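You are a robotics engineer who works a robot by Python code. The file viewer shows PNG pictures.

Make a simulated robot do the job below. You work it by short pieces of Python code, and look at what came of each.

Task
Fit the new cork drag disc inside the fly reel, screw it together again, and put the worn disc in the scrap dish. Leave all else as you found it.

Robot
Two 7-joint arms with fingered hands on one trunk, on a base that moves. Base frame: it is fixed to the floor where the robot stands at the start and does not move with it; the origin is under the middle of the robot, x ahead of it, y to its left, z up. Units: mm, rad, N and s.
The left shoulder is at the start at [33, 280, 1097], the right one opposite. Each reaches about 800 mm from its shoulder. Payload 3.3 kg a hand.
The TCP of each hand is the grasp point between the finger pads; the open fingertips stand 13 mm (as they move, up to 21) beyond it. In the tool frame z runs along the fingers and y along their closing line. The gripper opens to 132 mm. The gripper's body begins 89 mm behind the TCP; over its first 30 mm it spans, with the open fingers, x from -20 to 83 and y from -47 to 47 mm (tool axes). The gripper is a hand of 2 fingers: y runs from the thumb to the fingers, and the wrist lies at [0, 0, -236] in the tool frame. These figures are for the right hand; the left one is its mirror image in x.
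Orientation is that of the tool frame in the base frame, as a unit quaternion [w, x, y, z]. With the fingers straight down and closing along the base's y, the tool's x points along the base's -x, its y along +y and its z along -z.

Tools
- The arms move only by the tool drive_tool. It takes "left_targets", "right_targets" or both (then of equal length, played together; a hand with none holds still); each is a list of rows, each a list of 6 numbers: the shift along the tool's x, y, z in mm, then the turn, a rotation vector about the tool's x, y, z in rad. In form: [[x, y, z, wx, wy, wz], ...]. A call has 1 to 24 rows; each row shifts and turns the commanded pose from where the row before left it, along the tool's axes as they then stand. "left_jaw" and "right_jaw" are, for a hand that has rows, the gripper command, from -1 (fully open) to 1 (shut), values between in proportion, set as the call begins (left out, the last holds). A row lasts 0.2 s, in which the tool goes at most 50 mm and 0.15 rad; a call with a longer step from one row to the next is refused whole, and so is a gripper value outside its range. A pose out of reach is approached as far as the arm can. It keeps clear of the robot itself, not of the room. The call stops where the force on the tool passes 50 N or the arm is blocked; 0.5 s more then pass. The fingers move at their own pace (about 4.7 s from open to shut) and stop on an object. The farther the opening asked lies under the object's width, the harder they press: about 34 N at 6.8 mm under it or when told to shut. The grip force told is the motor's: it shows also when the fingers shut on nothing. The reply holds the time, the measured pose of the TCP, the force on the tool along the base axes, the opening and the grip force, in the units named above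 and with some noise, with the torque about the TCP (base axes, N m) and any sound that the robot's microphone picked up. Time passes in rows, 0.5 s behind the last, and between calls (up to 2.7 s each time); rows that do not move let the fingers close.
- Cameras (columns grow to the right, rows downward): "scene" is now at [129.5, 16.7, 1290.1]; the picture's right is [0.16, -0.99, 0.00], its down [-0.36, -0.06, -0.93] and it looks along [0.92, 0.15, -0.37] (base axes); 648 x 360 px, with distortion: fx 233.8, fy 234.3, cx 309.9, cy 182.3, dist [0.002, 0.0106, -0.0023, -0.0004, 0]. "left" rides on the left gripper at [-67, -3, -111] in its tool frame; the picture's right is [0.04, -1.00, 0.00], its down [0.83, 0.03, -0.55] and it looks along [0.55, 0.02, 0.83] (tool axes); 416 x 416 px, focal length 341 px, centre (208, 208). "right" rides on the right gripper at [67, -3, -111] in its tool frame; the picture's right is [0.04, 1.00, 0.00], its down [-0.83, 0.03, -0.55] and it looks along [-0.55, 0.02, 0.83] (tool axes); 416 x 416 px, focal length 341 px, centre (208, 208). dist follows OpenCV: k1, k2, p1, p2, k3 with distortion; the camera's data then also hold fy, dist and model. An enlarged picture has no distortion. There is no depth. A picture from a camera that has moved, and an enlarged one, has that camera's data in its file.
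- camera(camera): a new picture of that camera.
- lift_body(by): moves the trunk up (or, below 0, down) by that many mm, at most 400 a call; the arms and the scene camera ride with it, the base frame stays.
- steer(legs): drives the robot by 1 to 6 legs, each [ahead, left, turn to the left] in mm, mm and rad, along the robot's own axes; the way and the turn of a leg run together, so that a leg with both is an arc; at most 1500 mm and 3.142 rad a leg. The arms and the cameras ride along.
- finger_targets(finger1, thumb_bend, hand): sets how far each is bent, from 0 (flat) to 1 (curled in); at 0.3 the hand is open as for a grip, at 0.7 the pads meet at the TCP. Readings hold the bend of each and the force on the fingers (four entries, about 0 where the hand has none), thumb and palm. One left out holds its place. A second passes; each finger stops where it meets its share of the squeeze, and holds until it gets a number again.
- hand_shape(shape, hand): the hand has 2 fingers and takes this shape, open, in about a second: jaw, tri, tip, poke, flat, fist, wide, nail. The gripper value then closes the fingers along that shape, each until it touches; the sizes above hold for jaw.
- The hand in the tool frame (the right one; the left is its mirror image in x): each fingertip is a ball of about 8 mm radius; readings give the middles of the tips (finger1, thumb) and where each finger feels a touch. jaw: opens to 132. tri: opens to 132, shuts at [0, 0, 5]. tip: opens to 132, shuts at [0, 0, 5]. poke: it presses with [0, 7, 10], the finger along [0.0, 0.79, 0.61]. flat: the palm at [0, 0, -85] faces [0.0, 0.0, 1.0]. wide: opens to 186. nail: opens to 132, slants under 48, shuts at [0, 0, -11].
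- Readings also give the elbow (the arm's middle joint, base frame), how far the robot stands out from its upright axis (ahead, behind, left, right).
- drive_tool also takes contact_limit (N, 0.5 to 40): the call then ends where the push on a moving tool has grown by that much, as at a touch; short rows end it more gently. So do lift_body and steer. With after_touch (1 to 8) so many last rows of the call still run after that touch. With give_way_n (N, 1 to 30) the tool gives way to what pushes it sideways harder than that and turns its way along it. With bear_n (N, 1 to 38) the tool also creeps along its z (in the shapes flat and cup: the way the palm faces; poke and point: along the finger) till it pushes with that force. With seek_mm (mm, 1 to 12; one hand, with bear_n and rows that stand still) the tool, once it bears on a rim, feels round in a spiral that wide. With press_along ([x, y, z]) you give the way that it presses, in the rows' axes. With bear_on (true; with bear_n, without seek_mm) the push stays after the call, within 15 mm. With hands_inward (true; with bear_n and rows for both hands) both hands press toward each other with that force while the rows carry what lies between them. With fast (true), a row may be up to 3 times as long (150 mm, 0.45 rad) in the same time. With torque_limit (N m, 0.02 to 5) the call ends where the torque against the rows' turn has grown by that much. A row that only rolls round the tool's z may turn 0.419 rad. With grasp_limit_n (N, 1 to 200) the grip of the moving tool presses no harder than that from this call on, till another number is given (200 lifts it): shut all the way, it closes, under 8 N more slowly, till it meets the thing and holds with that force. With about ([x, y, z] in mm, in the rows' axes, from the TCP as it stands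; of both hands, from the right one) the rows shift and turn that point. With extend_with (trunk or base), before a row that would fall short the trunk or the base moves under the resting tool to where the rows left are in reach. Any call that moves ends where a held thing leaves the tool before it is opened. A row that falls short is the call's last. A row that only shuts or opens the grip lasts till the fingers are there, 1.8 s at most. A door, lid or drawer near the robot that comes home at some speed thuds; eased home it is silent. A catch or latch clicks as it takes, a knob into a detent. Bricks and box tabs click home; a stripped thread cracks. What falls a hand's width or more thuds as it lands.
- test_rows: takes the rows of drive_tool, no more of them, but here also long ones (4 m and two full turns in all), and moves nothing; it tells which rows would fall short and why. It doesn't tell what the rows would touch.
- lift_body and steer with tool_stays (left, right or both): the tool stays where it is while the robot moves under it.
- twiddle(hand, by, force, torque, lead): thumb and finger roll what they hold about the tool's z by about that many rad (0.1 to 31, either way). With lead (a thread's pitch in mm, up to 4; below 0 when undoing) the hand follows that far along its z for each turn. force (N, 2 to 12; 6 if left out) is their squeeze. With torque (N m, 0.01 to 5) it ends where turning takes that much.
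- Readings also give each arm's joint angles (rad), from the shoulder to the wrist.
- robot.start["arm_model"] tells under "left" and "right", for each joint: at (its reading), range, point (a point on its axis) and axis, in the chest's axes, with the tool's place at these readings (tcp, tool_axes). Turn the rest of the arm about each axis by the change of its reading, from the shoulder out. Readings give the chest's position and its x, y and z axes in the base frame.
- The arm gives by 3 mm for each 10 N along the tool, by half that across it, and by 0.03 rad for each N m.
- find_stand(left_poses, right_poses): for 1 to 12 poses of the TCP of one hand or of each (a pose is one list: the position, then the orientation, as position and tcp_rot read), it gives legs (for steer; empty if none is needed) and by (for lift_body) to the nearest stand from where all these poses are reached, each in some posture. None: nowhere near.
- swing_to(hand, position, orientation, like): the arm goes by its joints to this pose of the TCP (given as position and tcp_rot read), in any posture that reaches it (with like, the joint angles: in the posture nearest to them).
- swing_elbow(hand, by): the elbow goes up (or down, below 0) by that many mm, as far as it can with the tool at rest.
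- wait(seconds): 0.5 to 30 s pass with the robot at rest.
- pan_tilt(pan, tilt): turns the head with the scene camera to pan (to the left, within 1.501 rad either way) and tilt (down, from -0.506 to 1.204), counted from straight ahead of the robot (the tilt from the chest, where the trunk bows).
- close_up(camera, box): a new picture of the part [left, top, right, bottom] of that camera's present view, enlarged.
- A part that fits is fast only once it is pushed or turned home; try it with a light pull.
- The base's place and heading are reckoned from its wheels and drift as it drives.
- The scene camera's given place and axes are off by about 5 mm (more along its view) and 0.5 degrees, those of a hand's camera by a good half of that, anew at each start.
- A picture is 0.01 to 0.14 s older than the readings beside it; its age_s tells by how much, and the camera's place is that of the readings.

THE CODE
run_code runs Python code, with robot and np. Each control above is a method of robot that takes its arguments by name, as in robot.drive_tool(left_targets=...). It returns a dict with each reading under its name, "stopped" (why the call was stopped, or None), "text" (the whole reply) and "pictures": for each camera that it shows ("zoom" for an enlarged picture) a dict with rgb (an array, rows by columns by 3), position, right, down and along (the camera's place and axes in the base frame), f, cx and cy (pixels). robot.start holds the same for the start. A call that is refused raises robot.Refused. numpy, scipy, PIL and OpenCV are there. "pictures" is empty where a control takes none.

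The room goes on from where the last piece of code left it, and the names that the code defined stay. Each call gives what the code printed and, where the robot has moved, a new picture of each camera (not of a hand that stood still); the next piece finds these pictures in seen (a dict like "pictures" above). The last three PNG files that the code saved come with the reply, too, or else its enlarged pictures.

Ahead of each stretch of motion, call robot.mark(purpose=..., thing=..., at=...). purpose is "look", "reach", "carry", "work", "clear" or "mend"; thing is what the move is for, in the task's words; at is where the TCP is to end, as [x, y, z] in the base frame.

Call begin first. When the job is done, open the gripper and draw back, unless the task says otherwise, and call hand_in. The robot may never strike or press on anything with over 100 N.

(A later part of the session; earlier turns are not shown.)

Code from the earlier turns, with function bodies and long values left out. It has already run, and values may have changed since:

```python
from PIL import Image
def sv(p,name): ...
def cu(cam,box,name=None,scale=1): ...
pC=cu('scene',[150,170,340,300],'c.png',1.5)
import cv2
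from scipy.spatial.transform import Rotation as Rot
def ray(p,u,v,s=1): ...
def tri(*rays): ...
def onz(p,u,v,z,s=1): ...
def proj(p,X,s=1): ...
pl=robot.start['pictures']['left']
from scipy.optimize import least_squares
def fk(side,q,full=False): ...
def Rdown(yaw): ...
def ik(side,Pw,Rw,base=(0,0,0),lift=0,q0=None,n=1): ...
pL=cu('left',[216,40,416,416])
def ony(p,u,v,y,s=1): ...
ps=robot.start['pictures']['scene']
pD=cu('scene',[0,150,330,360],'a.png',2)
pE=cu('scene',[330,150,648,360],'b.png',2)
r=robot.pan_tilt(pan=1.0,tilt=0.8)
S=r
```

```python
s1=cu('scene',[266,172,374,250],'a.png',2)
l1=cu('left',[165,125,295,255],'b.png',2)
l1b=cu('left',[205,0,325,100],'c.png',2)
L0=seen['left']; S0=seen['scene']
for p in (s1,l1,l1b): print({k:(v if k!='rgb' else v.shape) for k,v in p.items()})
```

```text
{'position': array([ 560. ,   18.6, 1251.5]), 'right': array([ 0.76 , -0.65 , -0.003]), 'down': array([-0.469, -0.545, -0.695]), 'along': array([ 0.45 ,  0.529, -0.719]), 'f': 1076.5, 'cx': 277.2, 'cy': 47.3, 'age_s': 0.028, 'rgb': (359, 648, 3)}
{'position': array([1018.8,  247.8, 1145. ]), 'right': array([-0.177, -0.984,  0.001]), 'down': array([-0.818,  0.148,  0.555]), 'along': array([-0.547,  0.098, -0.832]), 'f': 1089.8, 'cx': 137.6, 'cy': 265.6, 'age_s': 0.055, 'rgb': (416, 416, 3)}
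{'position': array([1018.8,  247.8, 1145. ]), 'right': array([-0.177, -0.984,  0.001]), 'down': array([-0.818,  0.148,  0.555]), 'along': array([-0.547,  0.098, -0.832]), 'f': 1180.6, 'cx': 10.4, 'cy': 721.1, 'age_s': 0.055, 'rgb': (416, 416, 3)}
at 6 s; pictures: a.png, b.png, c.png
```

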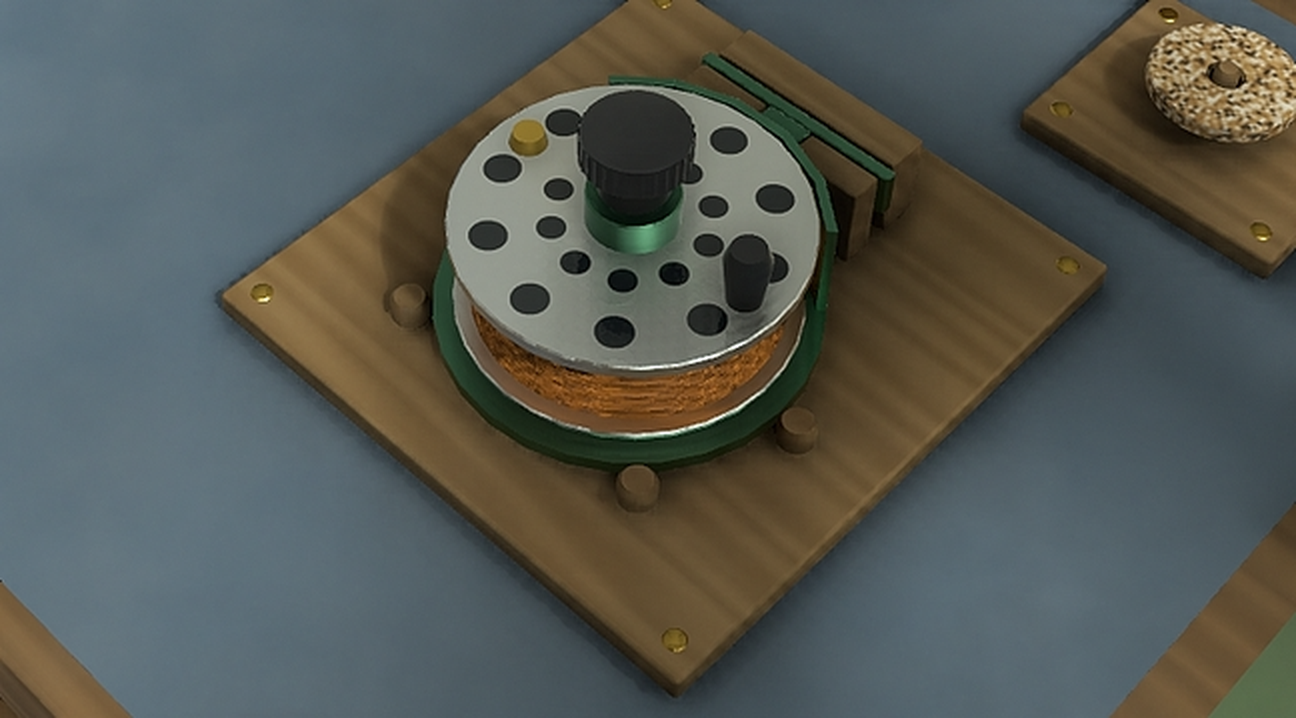

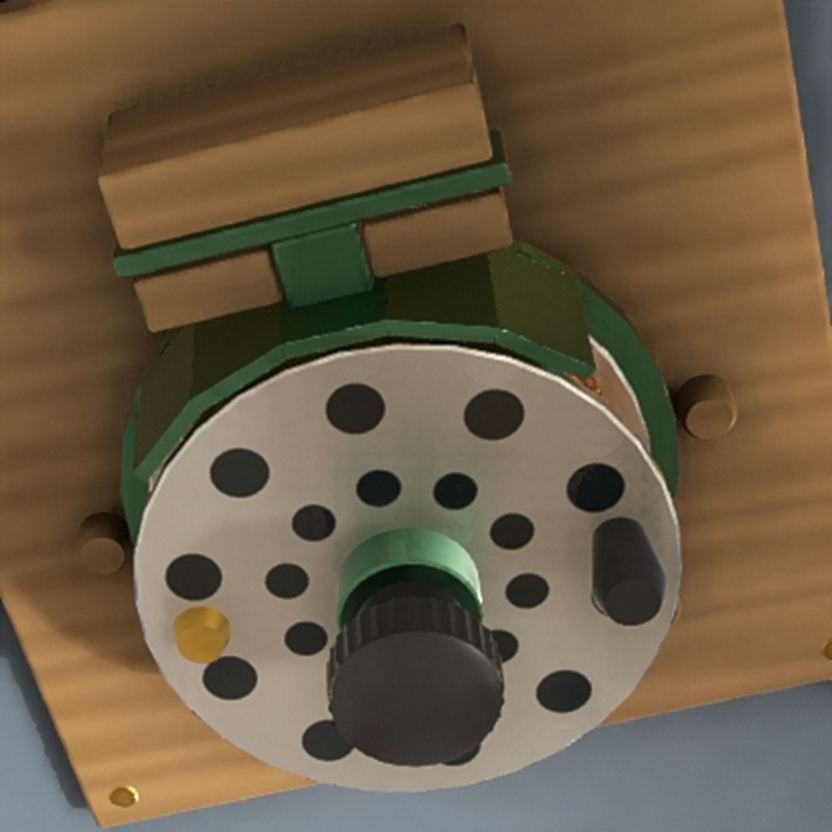

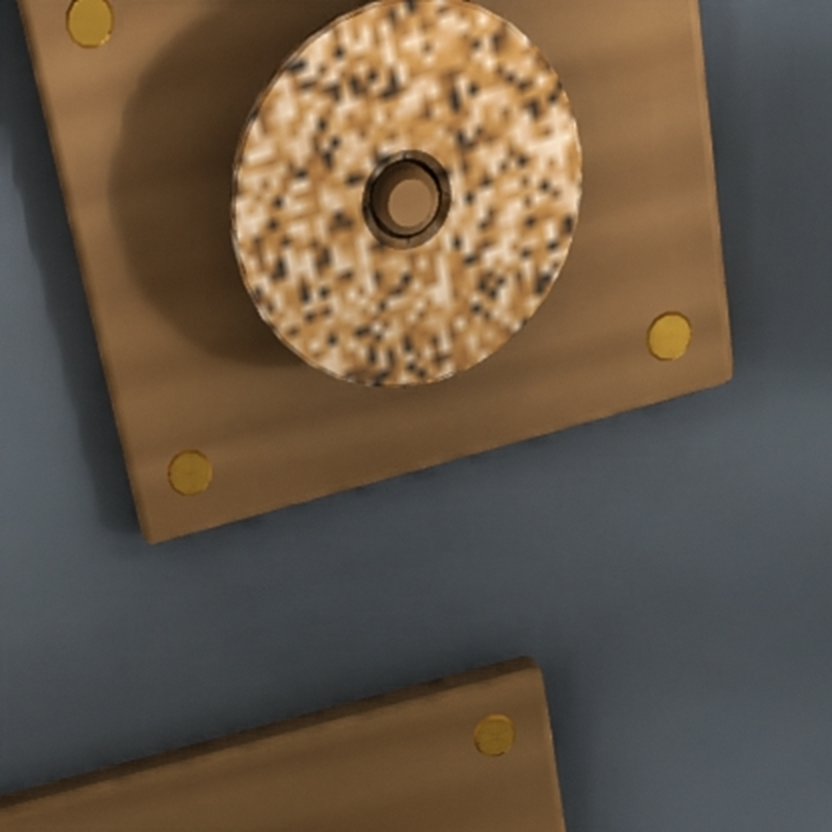

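```python
T={}
for n,a,(p,b) in [('knob top',(636,132),(l1,(415,697))),('cw top',(527,131),(l1,(200,640))),('handle top',(748,251),(l1,(634,601))),('screw FL',(261,292),(l1,(123,796))),('screw BR',(1068,265),(l1b,(494,735))),('nscrew FL',(1061,109),(l1b,(189,471))),('nscrew FR',(1261,231),(l1b,(669,335))),('peg top',(1227,68),(l1b,(410,205))),('pegR top',(798,422),(l1,(711,419))),('hole a',(728,140),(l1,(355,408))),('hole b',(775,198),(l1,(494,413))),('hole c',(707,319),(l1,(564,690))),('hole d',(502,168),(l1,(229,678)))]:
    T[n]=tri(ray(s1,*a,2),ray(p,*b,2)); print(n,T[n])
zk=T['knob top'][0][2]; zs=T['hole a'][0][2]
print('knob d',np.linalg.norm(onz(l1,329,697,zk,2)-onz(l1,503,690,zk,2)))
print('spool d',np.linalg.norm(onz(l1,134,575,zs,2)-onz(l1,680,560,zs,2)))
print('hub d',np.linalg.norm(onz(l1,339,590,zs,2)-onz(l1,481,585,zs,2)))
zp=T['peg top'][0][2]-5
print('disc d',np.linalg.norm(onz(l1b,232,200,zp,2)-onz(l1b,580,198,zp,2)),np.linalg.norm(onz(l1b,363,200,zp,2)-onz(l1b,451,198,zp,2)),np.linalg.norm(onz(l1b,371,200,zp,2)-onz(l1b,441,198,zp,2)))
print('mat FL',tri(ray(S0,211,178),ray(L0,82,316)))
s2=cu('scene',[280,115,410,205],'a.png',2)
s3=cu('scene',[305,5,490,160],'b.png',2)
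```

```text
knob top (array([803.294, 268.068, 874.837]), [5.08362774602417, 5.08362774602406])
cw top (array([799.945, 304.507, 847.246]), [5.5788149994282366, 5.578814999428372])
handle top (array([806.457, 231.599, 861.944]), [5.116390926430729, 5.116390926430754])
screw FL (array([733.706, 335.13 , 806.112]), [5.8132613487861065, 5.813261348786053])
screw BR (array([902.583, 203.688, 807.721]), [4.991249381976774, 4.991249381976756])
nscrew FL (array([945.517, 241.999, 807.643]), [5.284934930703609, 5.284934930703577])
nscrew FR (array([951.337, 177.684, 808.257]), [4.903338999294488, 4.903338999294621])
peg top (array([975.01 , 212.264, 828.339]), [5.021369737077784, 5.0213697370777615])
pegR top (array([808.268, 211.337, 813.915]), [5.176223247938639, 5.176223247938514])
hole a (array([839.295, 271.178, 844.315]), [5.274809934571369, 5.274809934571345])
hole b (array([834.62 , 249.289, 844.481]), [5.196004587727273, 5.196004587727367])
hole c (array([788.377, 236.775, 852.965]), [3.4379466793593365, 3.43794667935925])
hole d (array([788.761, 301.455, 844.011]), [5.314159318921549, 5.314159318921605])
knob d 27.280727644146996
spool d 91.55299672599824
hub d 23.959185841541753
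disc d 42.16554510490405 10.649973655257684 8.468623308559629
mat FL (array([644.702, 507.995, 819.185]), [6.011161548418706, 6.011161548418832])
at 6 s; pictures: a.png, b.png
```

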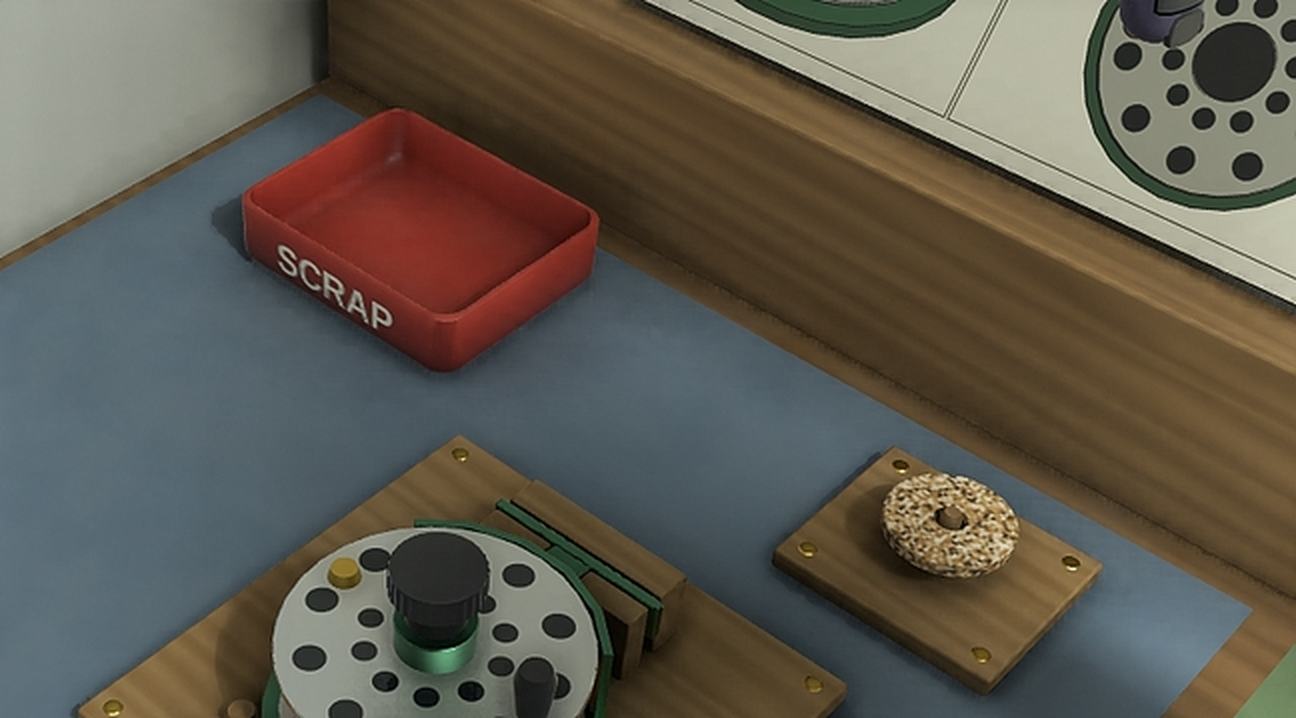

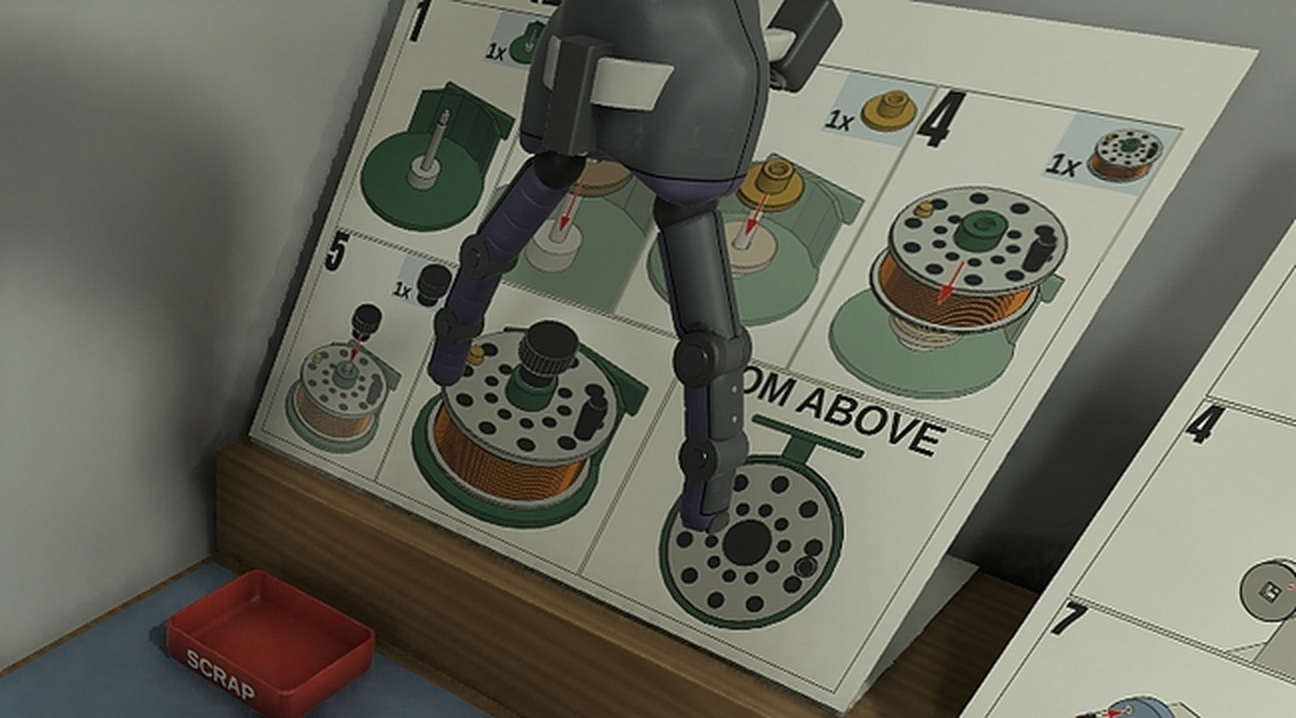

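```python
def pose(r):
    q=r['left_tcp_rot']; return np.array(r['left_position'],float), Rot.from_quat([q[1],q[2],q[3],q[0]]).as_matrix()
def yaw_of(R): return np.arctan2(-R[1,0],-R[0,0])%(2*np.pi)
def brief(r):
    P,R=pose(r)
    print('t',r['t'],'P',P,'yaw %.3f'%yaw_of(R),'z',R[:,2],'F',r['left_ft_force'],'M',r['left_moment'],'w',r['left_grip_width'],'g',r['left_grasp_force'],'stop',r['stopped'])
    print('   tips',r['left_fingertips'],'q',r['left_joint angles'],'elbow',r['left_elbow'],'chest',r['chest position'])
    std=set(robot.start.keys())
    ex={k:v for k,v in r.items() if k not in std}
    if ex: print('   extra',ex)
def jaw(w): return float(np.clip(1-2*w/132,-1,1))
def rows_from(P0,R0,poses):
    rows=[]
    for P,R in poses:
        rows.append(list(map(float,np.r_[R0.T@(P-P0),Rot.from_matrix(R0.T@R).as_rotvec()]))); P0,R0=P,R
    return rows
def seg(P0,R0,P1,R1,step=30,astep=0.14,n=None,ease=True):
    P1=np.array(P1,float); rv=Rot.from_matrix(R1@R0.T).as_rotvec()
    if n is None: n=max(1,int(np.ceil(max(np.linalg.norm(P1-P0)/step,np.linalg.norm(rv)/astep))))
    w=np.ones(n)
    if ease and n>=2: w=np.r_[0.5,np.ones(n-1),0.5]
    s=np.cumsum(w)/w.sum()
    return [(P0+(P1-P0)*t,Rot.from_rotvec(rv*t).as_matrix()@R0) for t in s]
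c=robot.camera(camera='left'); print(c.keys()); print(c['text'][:600])
```

```text
dict_keys(['stopped', 'text', 'taken', 'pictures'])
taken
at 6 s; pictures: none, as the robot has not moved
```

```python
VIEWS=[]   # (name, reading, picture)
def snap(name,r,boxes=()):
    p=robot.camera(camera='left')['pictures']['left']
    zs=[cu('left',b) for b in boxes]
    VIEWS.append((name,r,p,zs)); return p,zs
quad=[[0,0,230,230],[186,0,416,230],[0,186,230,416],[186,186,416,416]]
snap('v0',S,quad)
robot.mark(purpose='reach',thing='knob of the fly reel',at=[803,268,935])
S=robot.hand_shape(shape='tip',hand='left'); brief(S)
P,R=pose(S)
S=robot.drive_tool(left_targets=rows_from(P,R,seg(P,R,[850,266,985],Rdown(1.55))),left_jaw=jaw(80)); brief(S)
p,_=snap('v1',S,quad); sv(p,'a.png')
P,R=pose(S)
S=robot.drive_tool(left_targets=rows_from(P,R,seg(P,R,[803,268,930],Rdown(np.pi+0.09))),left_jaw=jaw(48)); brief(S)
snap('v2',S,quad);
```

```text
t 6.6 P [ 953.1  260.  1034.1] yaw 6.147 z [-0.002 -0.002 -1.   ] F [-0.1, 0.1, 0.6] M [0.01, -0.01, 0.03] w 131.6 g 0.1 stop None
   tips [[-0.1, 74.1, 4.4], [0.0, -74.9, 4.9]] q [2.569, 0.394, -2.519, 1.264, -1.464, 0.927, -2.646] elbow [737.1, 304.1, 1304.7] chest [488.9, -42.6, 1096.8]
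t 10.5 P [847.7 264.9 985.2] yaw 1.554 z [ 0.  0. -1.] F [-0.1, 0.4, 0.5] M [-0.01, -0.03, 0.02] w 80.6 g 0.1 stop None
   tips [[0.9, 48.4, 6.2], [-0.1, -49.0, 6.0]] q [2.723, 0.796, -2.279, 2.021, -1.431, 0.688, -0.447] elbow [684.4, 409.1, 1282.5] chest [488.4, -42.2, 1096.7]
   extra {"left joints allow a turn about the tool's z of": [2.443, -3.316]}
t 13.5 P [804.  268.2 930.7] yaw 3.228 z [ 0.  0. -1.] F [-0.6, -0.2, -0.2] M [0.02, 0.0, -0.01] w 48.6 g 0.0 stop None
   tips [[-0.5, 31.6, 5.4], [1.2, -32.5, 4.5]] q [2.665, 0.963, -2.229, 2.334, -1.381, 0.548, 1.459] elbow [680.6, 437.2, 1247.0] chest [488.9, -40.9, 1097.6]
   extra {"left joints allow a turn about the tool's z of": [4.363, -1.396]}
at 13 s; pictures: scene, left, a.png
```

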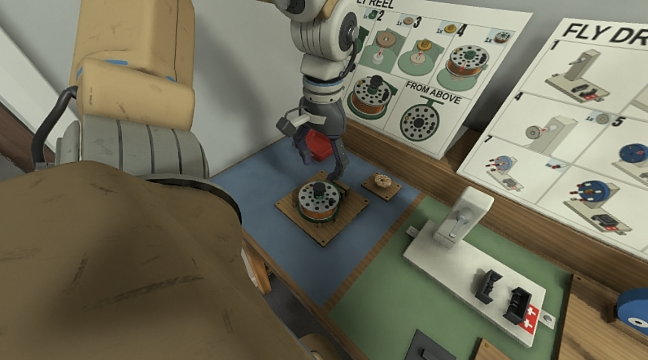

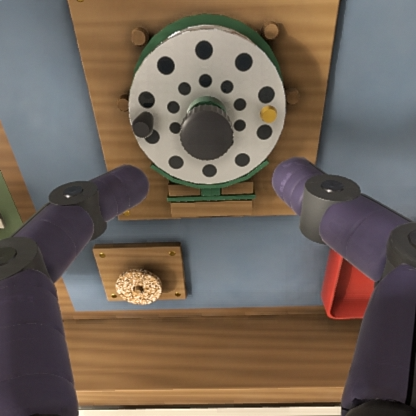

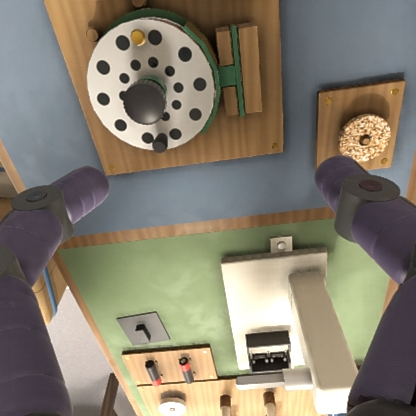

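```python
def mosaic(zs,name):
    a=[np.asarray(z['rgb']).astype(np.uint8) for z in zs]
    Image.fromarray(np.vstack([np.hstack(a[:2]),np.hstack(a[2:4])])).save(name)
for (n,r,p,zs),f in zip(VIEWS,'abc'):
    mosaic(zs,f+'.png')
    P,R=pose(r)
    print(n,R.T@(p['position']-P),R.T@p['along'],R.T@p['right'],[z['position'] for z in zs],[ (z['f'],z['cx'],z['cy']) for z in zs], p['f'],p['cx'],p['cy'])
```

```text
v0 [ -66.541   -3.412 -111.017] [0.553 0.025 0.832] [ 0.042 -0.999  0.001] [array([1018.8,  247.8, 1145. ]), array([1018.8,  247.8, 1145. ]), array([1018.8,  247.8, 1145. ]), array([1018.8,  247.8, 1145. ])] [(616.0, 376.2, 376.2), (616.0, 39.8, 376.2), (616.0, 376.2, 39.8), (616.0, 39.8, 39.8)] 340.6 208.0 208.0
v1 [ -67.851   -2.449 -112.6  ] [0.552 0.023 0.834] [ 0.043 -0.999 -0.   ] [array([ 851.3,  332.7, 1097.8]), array([ 851.3,  332.7, 1097.8]), array([ 851.3,  332.7, 1097.8]), array([ 851.3,  332.7, 1097.8])] [(616.0, 376.2, 376.2), (616.0, 39.8, 376.2), (616.0, 376.2, 39.8), (616.0, 39.8, 39.8)] 340.6 208.0 208.0
v2 [ -67.69    -3.028 -112.   ] [0.551 0.021 0.834] [ 0.037 -0.999  0.001] [array([ 736.3,  265.4, 1042.7]), array([ 736.3,  265.4, 1042.7]), array([ 736.3,  265.4, 1042.7]), array([ 736.3,  265.4, 1042.7])] [(616.0, 376.2, 376.2), (616.0, 39.8, 376.2), (616.0, 376.2, 39.8), (616.0, 39.8, 39.8)] 340.6 208.0 208.0
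at 13 s; pictures: a.png, b.png, c.png
```

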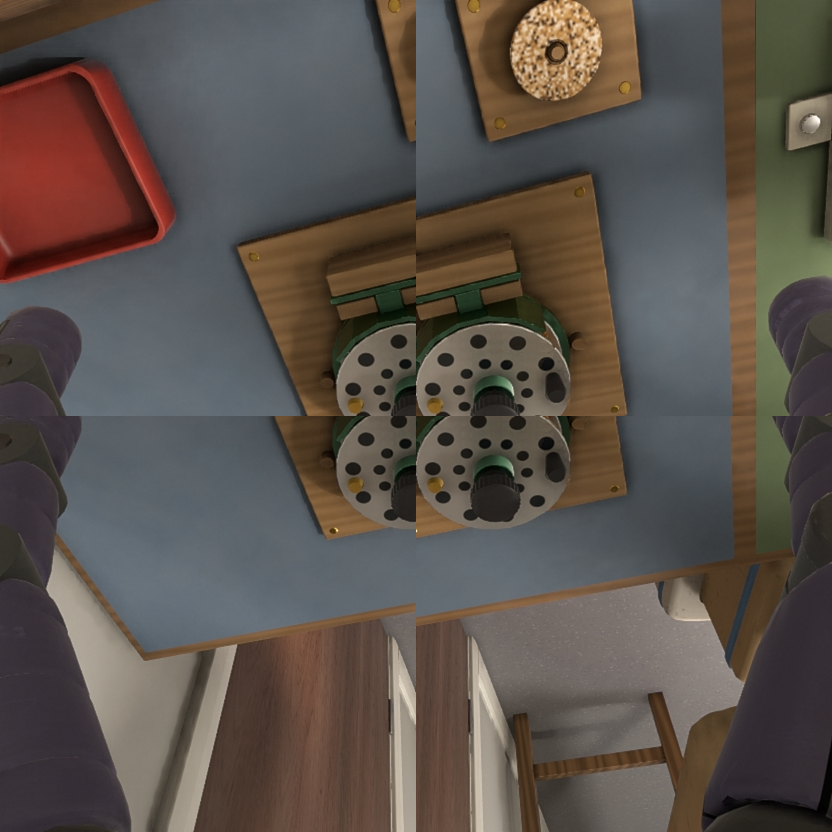

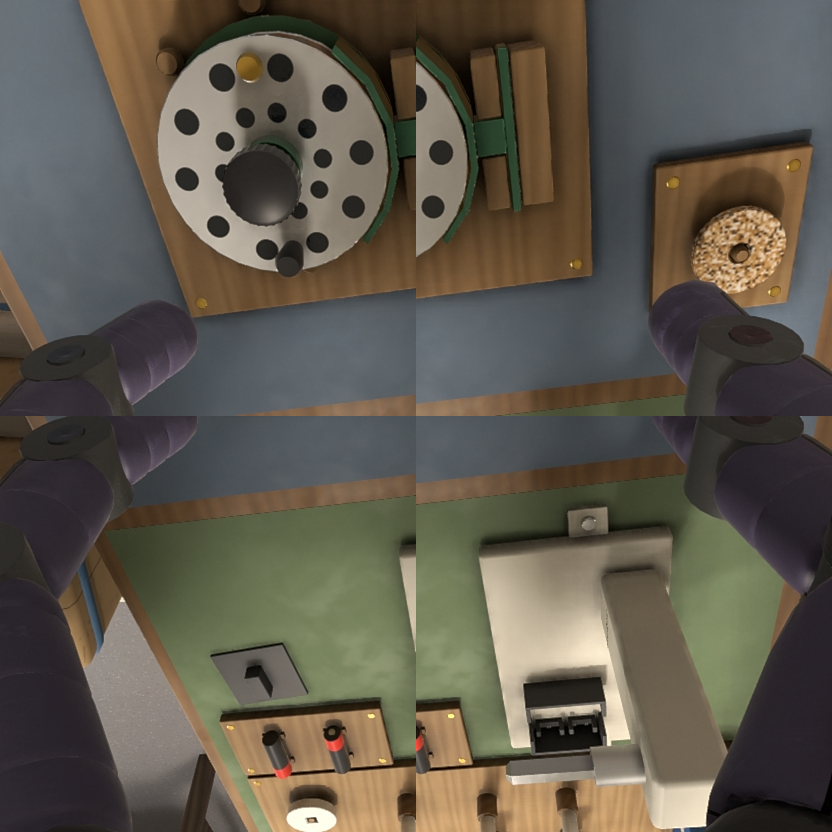

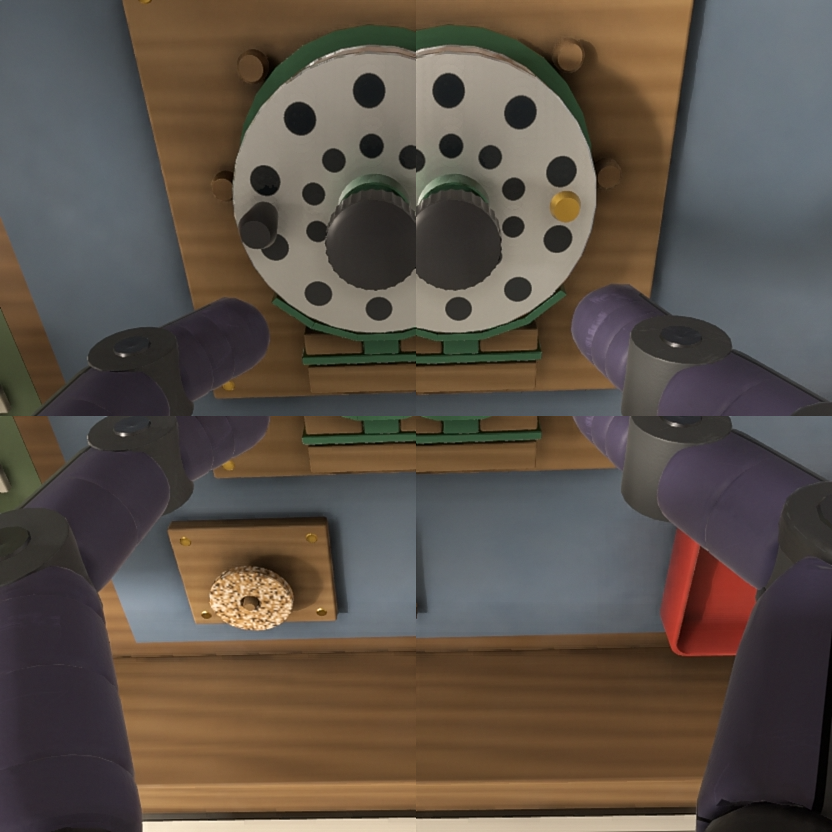

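```python
def ray(p,u,v,s=1):
    u=(u+0.5)/s; v=(v+0.5)/s
    if p.get('dist') is not None:
        K=np.array([[p['f'],0,p['cx']],[0,p['fy'],p['cy']],[0,0,1]])
        x,y=cv2.undistortPoints(np.array([[[u,v]]],float),K,np.array(p['dist']))[0,0]
    else:
        x=(u-p['cx'])/p['f']; y=(v-p['cy'])/p['f']
    d=x*np.array(p['right'])+y*np.array(p['down'])+np.array(p['along'])
    return np.array(p['position'],float), d/np.linalg.norm(d)
def proj(p,X,s=1):
    X=np.atleast_2d(X)-np.array(p['position'])
    z=X@np.array(p['along'])
    u=p['cx']+p['f']*(X@np.array(p['right']))/z; v=p['cy']+p.get('fy',p['f'])*(X@np.array(p['down']))/z
    return np.c_[u*s-0.5,v*s-0.5]
def camR(p):
    U,_,Vt=np.linalg.svd(np.c_[p['right'],p['down'],p['along']]); return U@Vt
P,R=pose(robot.start); pl=robot.start['pictures']['left']
MT=R.T@(pl['position']-P); MR=R.T@camR(pl); print(MT,MR)
P,R=pose(S); p=S['pictures']['left']; print(R.T@(p['position']-P),R.T@camR(p))
def blobs(p,kind):
    im=np.asarray(p['rgb']).astype(np.uint8)
    im=cv2.resize(im,None,fx=3,fy=3,interpolation=cv2.INTER_CUBIC); f=cv2.GaussianBlur(im,(0,0),1.5).astype(float)
    if kind=='dark': m=(f.mean(2)<90)
    else: m=((f[...,1]-f[...,2])/(f[...,0]+1)>0.385)&(f[...,0]>f[...,1])&(f[...,0]>60)
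    cs,_=cv2.findContours(m.astype(np.uint8),cv2.RETR_LIST,cv2.CHAIN_APPROX_NONE); out=[]
    for c in cs:
        if len(c)<40: continue
        (x,y),(a,b),t=cv2.fitEllipse(c); A=cv2.contourArea(c)
        q=(c[:,0]-[x,y])@np.array([[np.cos(np.radians(t)),-np.sin(np.radians(t))],[np.sin(np.radians(t)),np.cos(np.radians(t))]])
        e=np.hypot(q[:,0]/(a/2+1e-6),q[:,1]/(b/2+1e-6)).std()
        if e<(0.025 if kind=='dark' else 0.09) and a/b>0.5 and b<150: out.append(((x+.5)/3-.5,(y+.5)/3-.5,b/3))
    return np.array(out).reshape(-1,3)
for n,r,p,zs in VIEWS:
    for i,z in enumerate(zs):
        for kind,zz in (('dark',844),('brass',807)):
            b=blobs(z,kind)
            print(n,i,kind,[tuple(np.round(onz(z,u,v,zz)[:2]).astype(int).tolist()) for u,v,_ in b])
for z in (s1,s2):
    for kind,zz in (('dark',844),('brass',807)):
        print(kind,[tuple(np.round(onz(z,u,v,zz)[:2]).astype(int).tolist()) for u,v,_ in blobs(z,kind)])
```

```text
[ -64.952   -2.7   -112.161] [[ 0.042  0.834  0.55 ]
 [-0.999  0.035  0.023]
 [-0.    -0.551  0.835]]
Traceback (most recent call last):
  File "code15", line 20, in <module>
    P,R=pose(S); p=S['pictures']['left']; print(R.T@(p['position']-P),R.T@camR(p))
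                   ~~~~~~~~~~~~~^^^^^^^^
KeyError: 'left'
at 13 s; pictures: none, as the robot has not moved
```

```python
P,R=pose(VIEWS[0][1]); pl=VIEWS[0][2]
MT=R.T@(pl['position']-P); 
def blobs(p,kind,thr=90):
    im=np.asarray(p['rgb']).astype(np.uint8)
    im=cv2.resize(im,None,fx=3,fy=3,interpolation=cv2.INTER_CUBIC); f=cv2.GaussianBlur(im,(0,0),1.5).astype(float)
    if kind=='dark': m=(f.mean(2)<thr)
    else: m=((f[...,1]-f[...,2])/(f[...,0]+1)>0.385)&(f[...,0]>f[...,1])&(f[...,0]>60)
    cs,_=cv2.findContours(m.astype(np.uint8),cv2.RETR_LIST,cv2.CHAIN_APPROX_NONE); out=[]
    for c in cs:
        if len(c)<40: continue
        (x,y),(a,b),t=cv2.fitEllipse(c); A=cv2.contourArea(c)
        q=(c[:,0]-[x,y])@np.array([[np.cos(np.radians(t)),-np.sin(np.radians(t))],[np.sin(np.radians(t)),np.cos(np.radians(t))]])
        e=np.hypot(q[:,0]/(a/2+1e-6),q[:,1]/(b/2+1e-6)).std()
        if e<(0.025 if kind=='dark' else 0.09) and a/b>0.5 and b<150: out.append(((x+.5)/3-.5,(y+.5)/3-.5,b/3))
    return np.array(out).reshape(-1,3)
for n,r,p,zs in VIEWS:
    for i,z in enumerate(zs):
        for kind,zz in (('dark',844),('brass',807)):
            b=blobs(z,kind)
            print(n,i,kind,[tuple(np.round(onz(z,u,v,zz)[:2]).astype(int).tolist()) for u,v,_ in b])
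for z in (s1,s2):
    for kind,zz in (('dark',844),('brass',807)):
        print(kind,[tuple(np.round(onz(z,u,v,zz)[:2]).astype(int).tolist()) for u,v,_ in blobs(z,kind)])
print(seen['left']['position'],robot.camera(camera='left')['pictures']['left']['position'])
```

```text
v0 0 dark [(811, 283), (814, 298), (833, 287), (842, 266)]
v0 0 brass [(776, 306), (892, 343), (1002, 242)]
v0 1 dark [(801, 243), (811, 283), (814, 298), (821, 277), (833, 287), (837, 245), (842, 266)]
v0 1 brass [(750, 185), (776, 306), (904, 199), (948, 237), (953, 173), (1002, 242)]
v0 2 dark [(833, 287)]
v0 2 brass [(738, 330), (776, 306)]
v0 3 dark [(779, 240), (833, 287)]
v0 3 brass [(750, 185), (776, 306)]
v1 0 dark [(779, 245), (837, 250), (823, 258), (770, 266), (826, 271), (842, 272), (788, 279), (775, 287), (833, 292), (792, 302)]
v1 0 brass [(751, 192), (796, 301)]
v1 1 dark [(837, 250), (842, 272)]
v1 1 brass [(1008, 183), (905, 205), (948, 243), (1003, 248)]
v1 2 dark []
v1 2 brass []
v1 3 dark []
v1 3 brass []
v2 0 dark [(838, 271), (834, 250), (798, 248), (795, 233), (787, 255), (782, 266), (775, 244), (767, 265)]
v2 0 brass [(901, 205)]
v2 1 dark [(838, 271), (830, 292), (811, 303), (807, 288), (795, 287), (788, 301), (785, 278), (782, 266), (771, 287), (767, 265)]
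v2 1 brass [(811, 312)]
v2 2 dark []
v2 2 brass [(949, 179), (944, 243), (901, 205)]
v2 3 dark []
v2 3 brass []
dark [(775, 249), (766, 270), (798, 253), (782, 271), (810, 254), (771, 292), (785, 284), (820, 263), (833, 254), (794, 292), (788, 307), (838, 276)]
brass [(746, 195), (901, 208), (822, 337), (944, 247)]
dark [(798, 253), (782, 272), (810, 254), (771, 292), (785, 284), (820, 263), (834, 255), (794, 292), (788, 307), (839, 277), (1189, 249), (1174, 268), (1214, 267), (1205, 278), (1185, 295), (1236, 265), (1211, 294), (1221, 322), (1249, 292)]
brass [(733, 341), (901, 208), (950, 182), (822, 337), (944, 246), (999, 252)]
[ 736.3  265.4 1042.7] [ 736.3  265.4 1042.7]
at 13 s; pictures: none, as the robot has not moved
```

```python
OBS=[]  # (cam, view, pic, key, u, v)
scr={'FL':(734,335),'FR':(747,191),'BR':(901,205),'BL':(888,348),'nFL':(944,243),'nFR':(949,179),'nBL':(999,248),'nBR':(1004,183)}
def dot(par,ring,k):
    a=par[5]+k*np.pi/5; r=par[3+ring]
    return np.array([par[0]+r*np.cos(a),par[1]+r*np.sin(a),par[2]])
sp0=np.array([803,268,844,35.5,20.5,0.09])
def collect(cam,view,z,off):
    for u,v,_ in blobs(z,'dark',75):
        X=onz(z,u,v,844)[:2]+off
        d,ring,k=min((np.linalg.norm(dot(sp0,ring,k)[:2]-X),ring,k) for ring in (0,1) for k in range(10))
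        if d<2.5: OBS.append((cam,view,z,(ring,k),u,v))
    for u,v,_ in blobs(z,'brass'):
        X=onz(z,u,v,807)[:2]+off
        d,k=min((np.linalg.norm(np.array(c)-X),k) for k,c in scr.items())
        if d<4: OBS.append((cam,view,z,k,u,v))
for i,((n,r,p,zs),off) in enumerate(zip(VIEWS,[(-3.5,5),(-3.5,-1),(0,0)])):
    for z in zs+([l1,l1b] if i==0 else []): collect('L',i,z,np.array(off))
for z in (s1,s2): collect('S',3,z,np.array([0,-5]))
print(len(OBS))
keys=list(scr)
def corr(p,c,dv=None):
    Rc=camR(p); q=dict(p); pos=np.array(p['position'])+Rc@c[:3]; Rn=Rc@Rot.from_rotvec(c[3:6]).as_matrix()
    if dv is not None: pos=pos+dv[:3]; Rn=Rot.from_rotvec(dv[3:]).as_matrix()@Rn
    q['position']=pos; q['right'],q['down'],q['along']=Rn.T
    return q
TIPOBS=[]
def res(x):
    cl,cs,sp=x[:6],x[6:12],x[12:18]; pts=x[18:34].reshape(8,2); zb=x[34]; dv=x[35:].reshape(-1,6)
    out=[]
    for cam,view,z,k,u,v in OBS:
        q=corr(z,cl,dv[view]) if cam=='L' else corr(z,cs)
        X=dot(sp,*k) if isinstance(k,tuple) else np.r_[pts[keys.index(k)],zb]
        out+=list((proj(q,X)[0]-[u,v])/0.5)
    for z,X,u,v in TIPOBS: out+=list((proj(corr(z,cl),X)[0]-[u,v])/1.5)
    return np.r_[out,cl[:3]/3,cl[3:]/0.005,cs[:3]/[5,5,8],cs[3:]/0.009,(dv/[.5,.5,.5,.002,.002,.002]).ravel()]
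x0=np.r_[np.zeros(12),sp0,np.array([scr[k] for k in keys],float).ravel(),807,np.zeros(18)]
sol=least_squares(res,x0,loss='soft_l1',f_scale=2,x_scale='jac'); x=sol.x
sd=np.sqrt(np.diag(np.linalg.inv(sol.jac.T@sol.jac)))
print('cl',x[:6],sd[:6]);print('cs',x[6:12],sd[6:12]);print('spool',x[12:18],sd[12:18]);print(x[18:35],x[35:].reshape(-1,6)); print(np.std(sol.fun[:2*len(OBS)]))
CL,CS=x[:6].copy(),x[6:12].copy()
def tcp_of(p):
    R=camR(p)@MR.T; return np.array(p['position'])-R@MT,R
def circ(c,r,n=72,R=np.eye(3)):
    a=np.linspace(0,2*np.pi,n,endpoint=False); return np.array(c)+(np.c_[np.cos(a),np.sin(a),0*a]*r)@R.T
def draw(q,sets,name,s=2):
    im=cv2.resize(np.asarray(q['rgb']).astype(np.uint8),None,fx=s,fy=s,interpolation=cv2.INTER_CUBIC)
    cols=[(255,0,0),(0,255,0),(0,255,255),(255,255,0),(255,0,255)]
    for i,X in enumerate(sets):
        for u,v in proj(q,X,s):
            if abs(u)<1e4 and abs(v)<1e4: cv2.circle(im,(int(round(u)),int(round(v))),1,cols[i%5],-1)
    Image.fromarray(im).save(name)
def ball(q,c,r=8):
    d=c-q['position']; d/=np.linalg.norm(d); a=np.cross(d,[1,0,0]); a/=np.linalg.norm(a)
    return circ(c,r,36,np.c_[a,np.cross(d,a),d])
z=cu('left',[95,10,335,250]); P,R=tcp_of(z); q=corr(z,CL); print(P)
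draw(q,[ball(q,P+R@np.array(t)) for t in S['left_fingertips']]+[circ(x[12:15],46),circ(x[12:15]+[0,0,31],14)],'a.png',2.5)
```

```text
137
cl [-0.153  1.851  0.084 -0.004 -0.007 -0.001] [0.659 1.71  2.36  0.002 0.003 0.004]
cs [ 2.208  1.998  4.196  0.001  0.008 -0.003] [1.886 2.513 3.128 0.003 0.003 0.003]
spool [804.305 266.326 847.095  35.888  20.224   0.087] [0.579 0.488 3.152 0.223 0.128 0.004]
[ 736.319  332.949  748.834  189.23   902.487  202.698  889.729  346.207  945.192  240.432  950.794  176.706  998.935  245.2   1004.659  181.41   810.138] [[ 0.042  0.201  0.029  0.     0.     0.001]
 [ 0.124 -0.239 -0.119 -0.     0.     0.001]
 [-0.182  0.052  0.115 -0.     0.    -0.003]]
0.27170681845827493
[803.042 268.    931.781]
at 13 s; pictures: a.png
```

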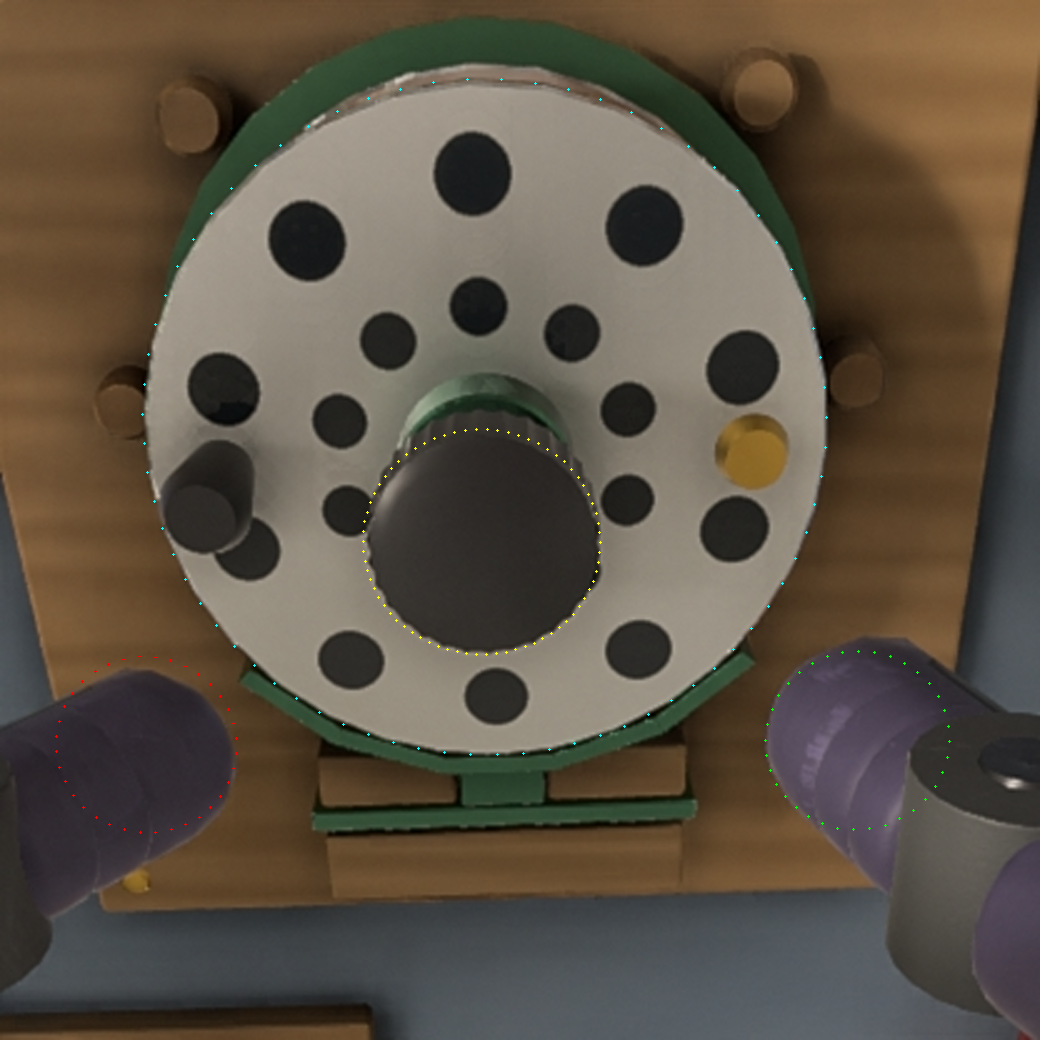

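```python
s4=cu('scene',[280,135,370,225]); q=corr(s4,CS)
C=x[12:15].copy()
draw(q,[ball(q,P+R@np.array([0,32,5])),ball(q,P+R@np.array([0,-32.5,5])),circ(C,46),circ(C+[0,0,31],14),circ(C+[0,0,20],14),circ(C+[0,0,10],12),circ(C,12)],'a.png',2.5)
s5=cu('scene',[290,148,350,184]); q=corr(s5,CS)
draw(q,[ball(q,P+R@np.array([0,32,5])),ball(q,P+R@np.array([0,-32.5,5]))],'b.png',2)
s6=cu('scene',[290,178,350,230]); q=corr(s6,CS)
draw(q,[circ(C,46),circ(C+[0,0,31],14),circ(C+[0,0,20],14),circ(C+[0,0,10],12),circ(C,12),circ(C-[0,0,22],46),circ(C-[0,0,33],51)],'c.png',2.5)
```

```text
at 13 s; pictures: a.png, b.png, c.png
```

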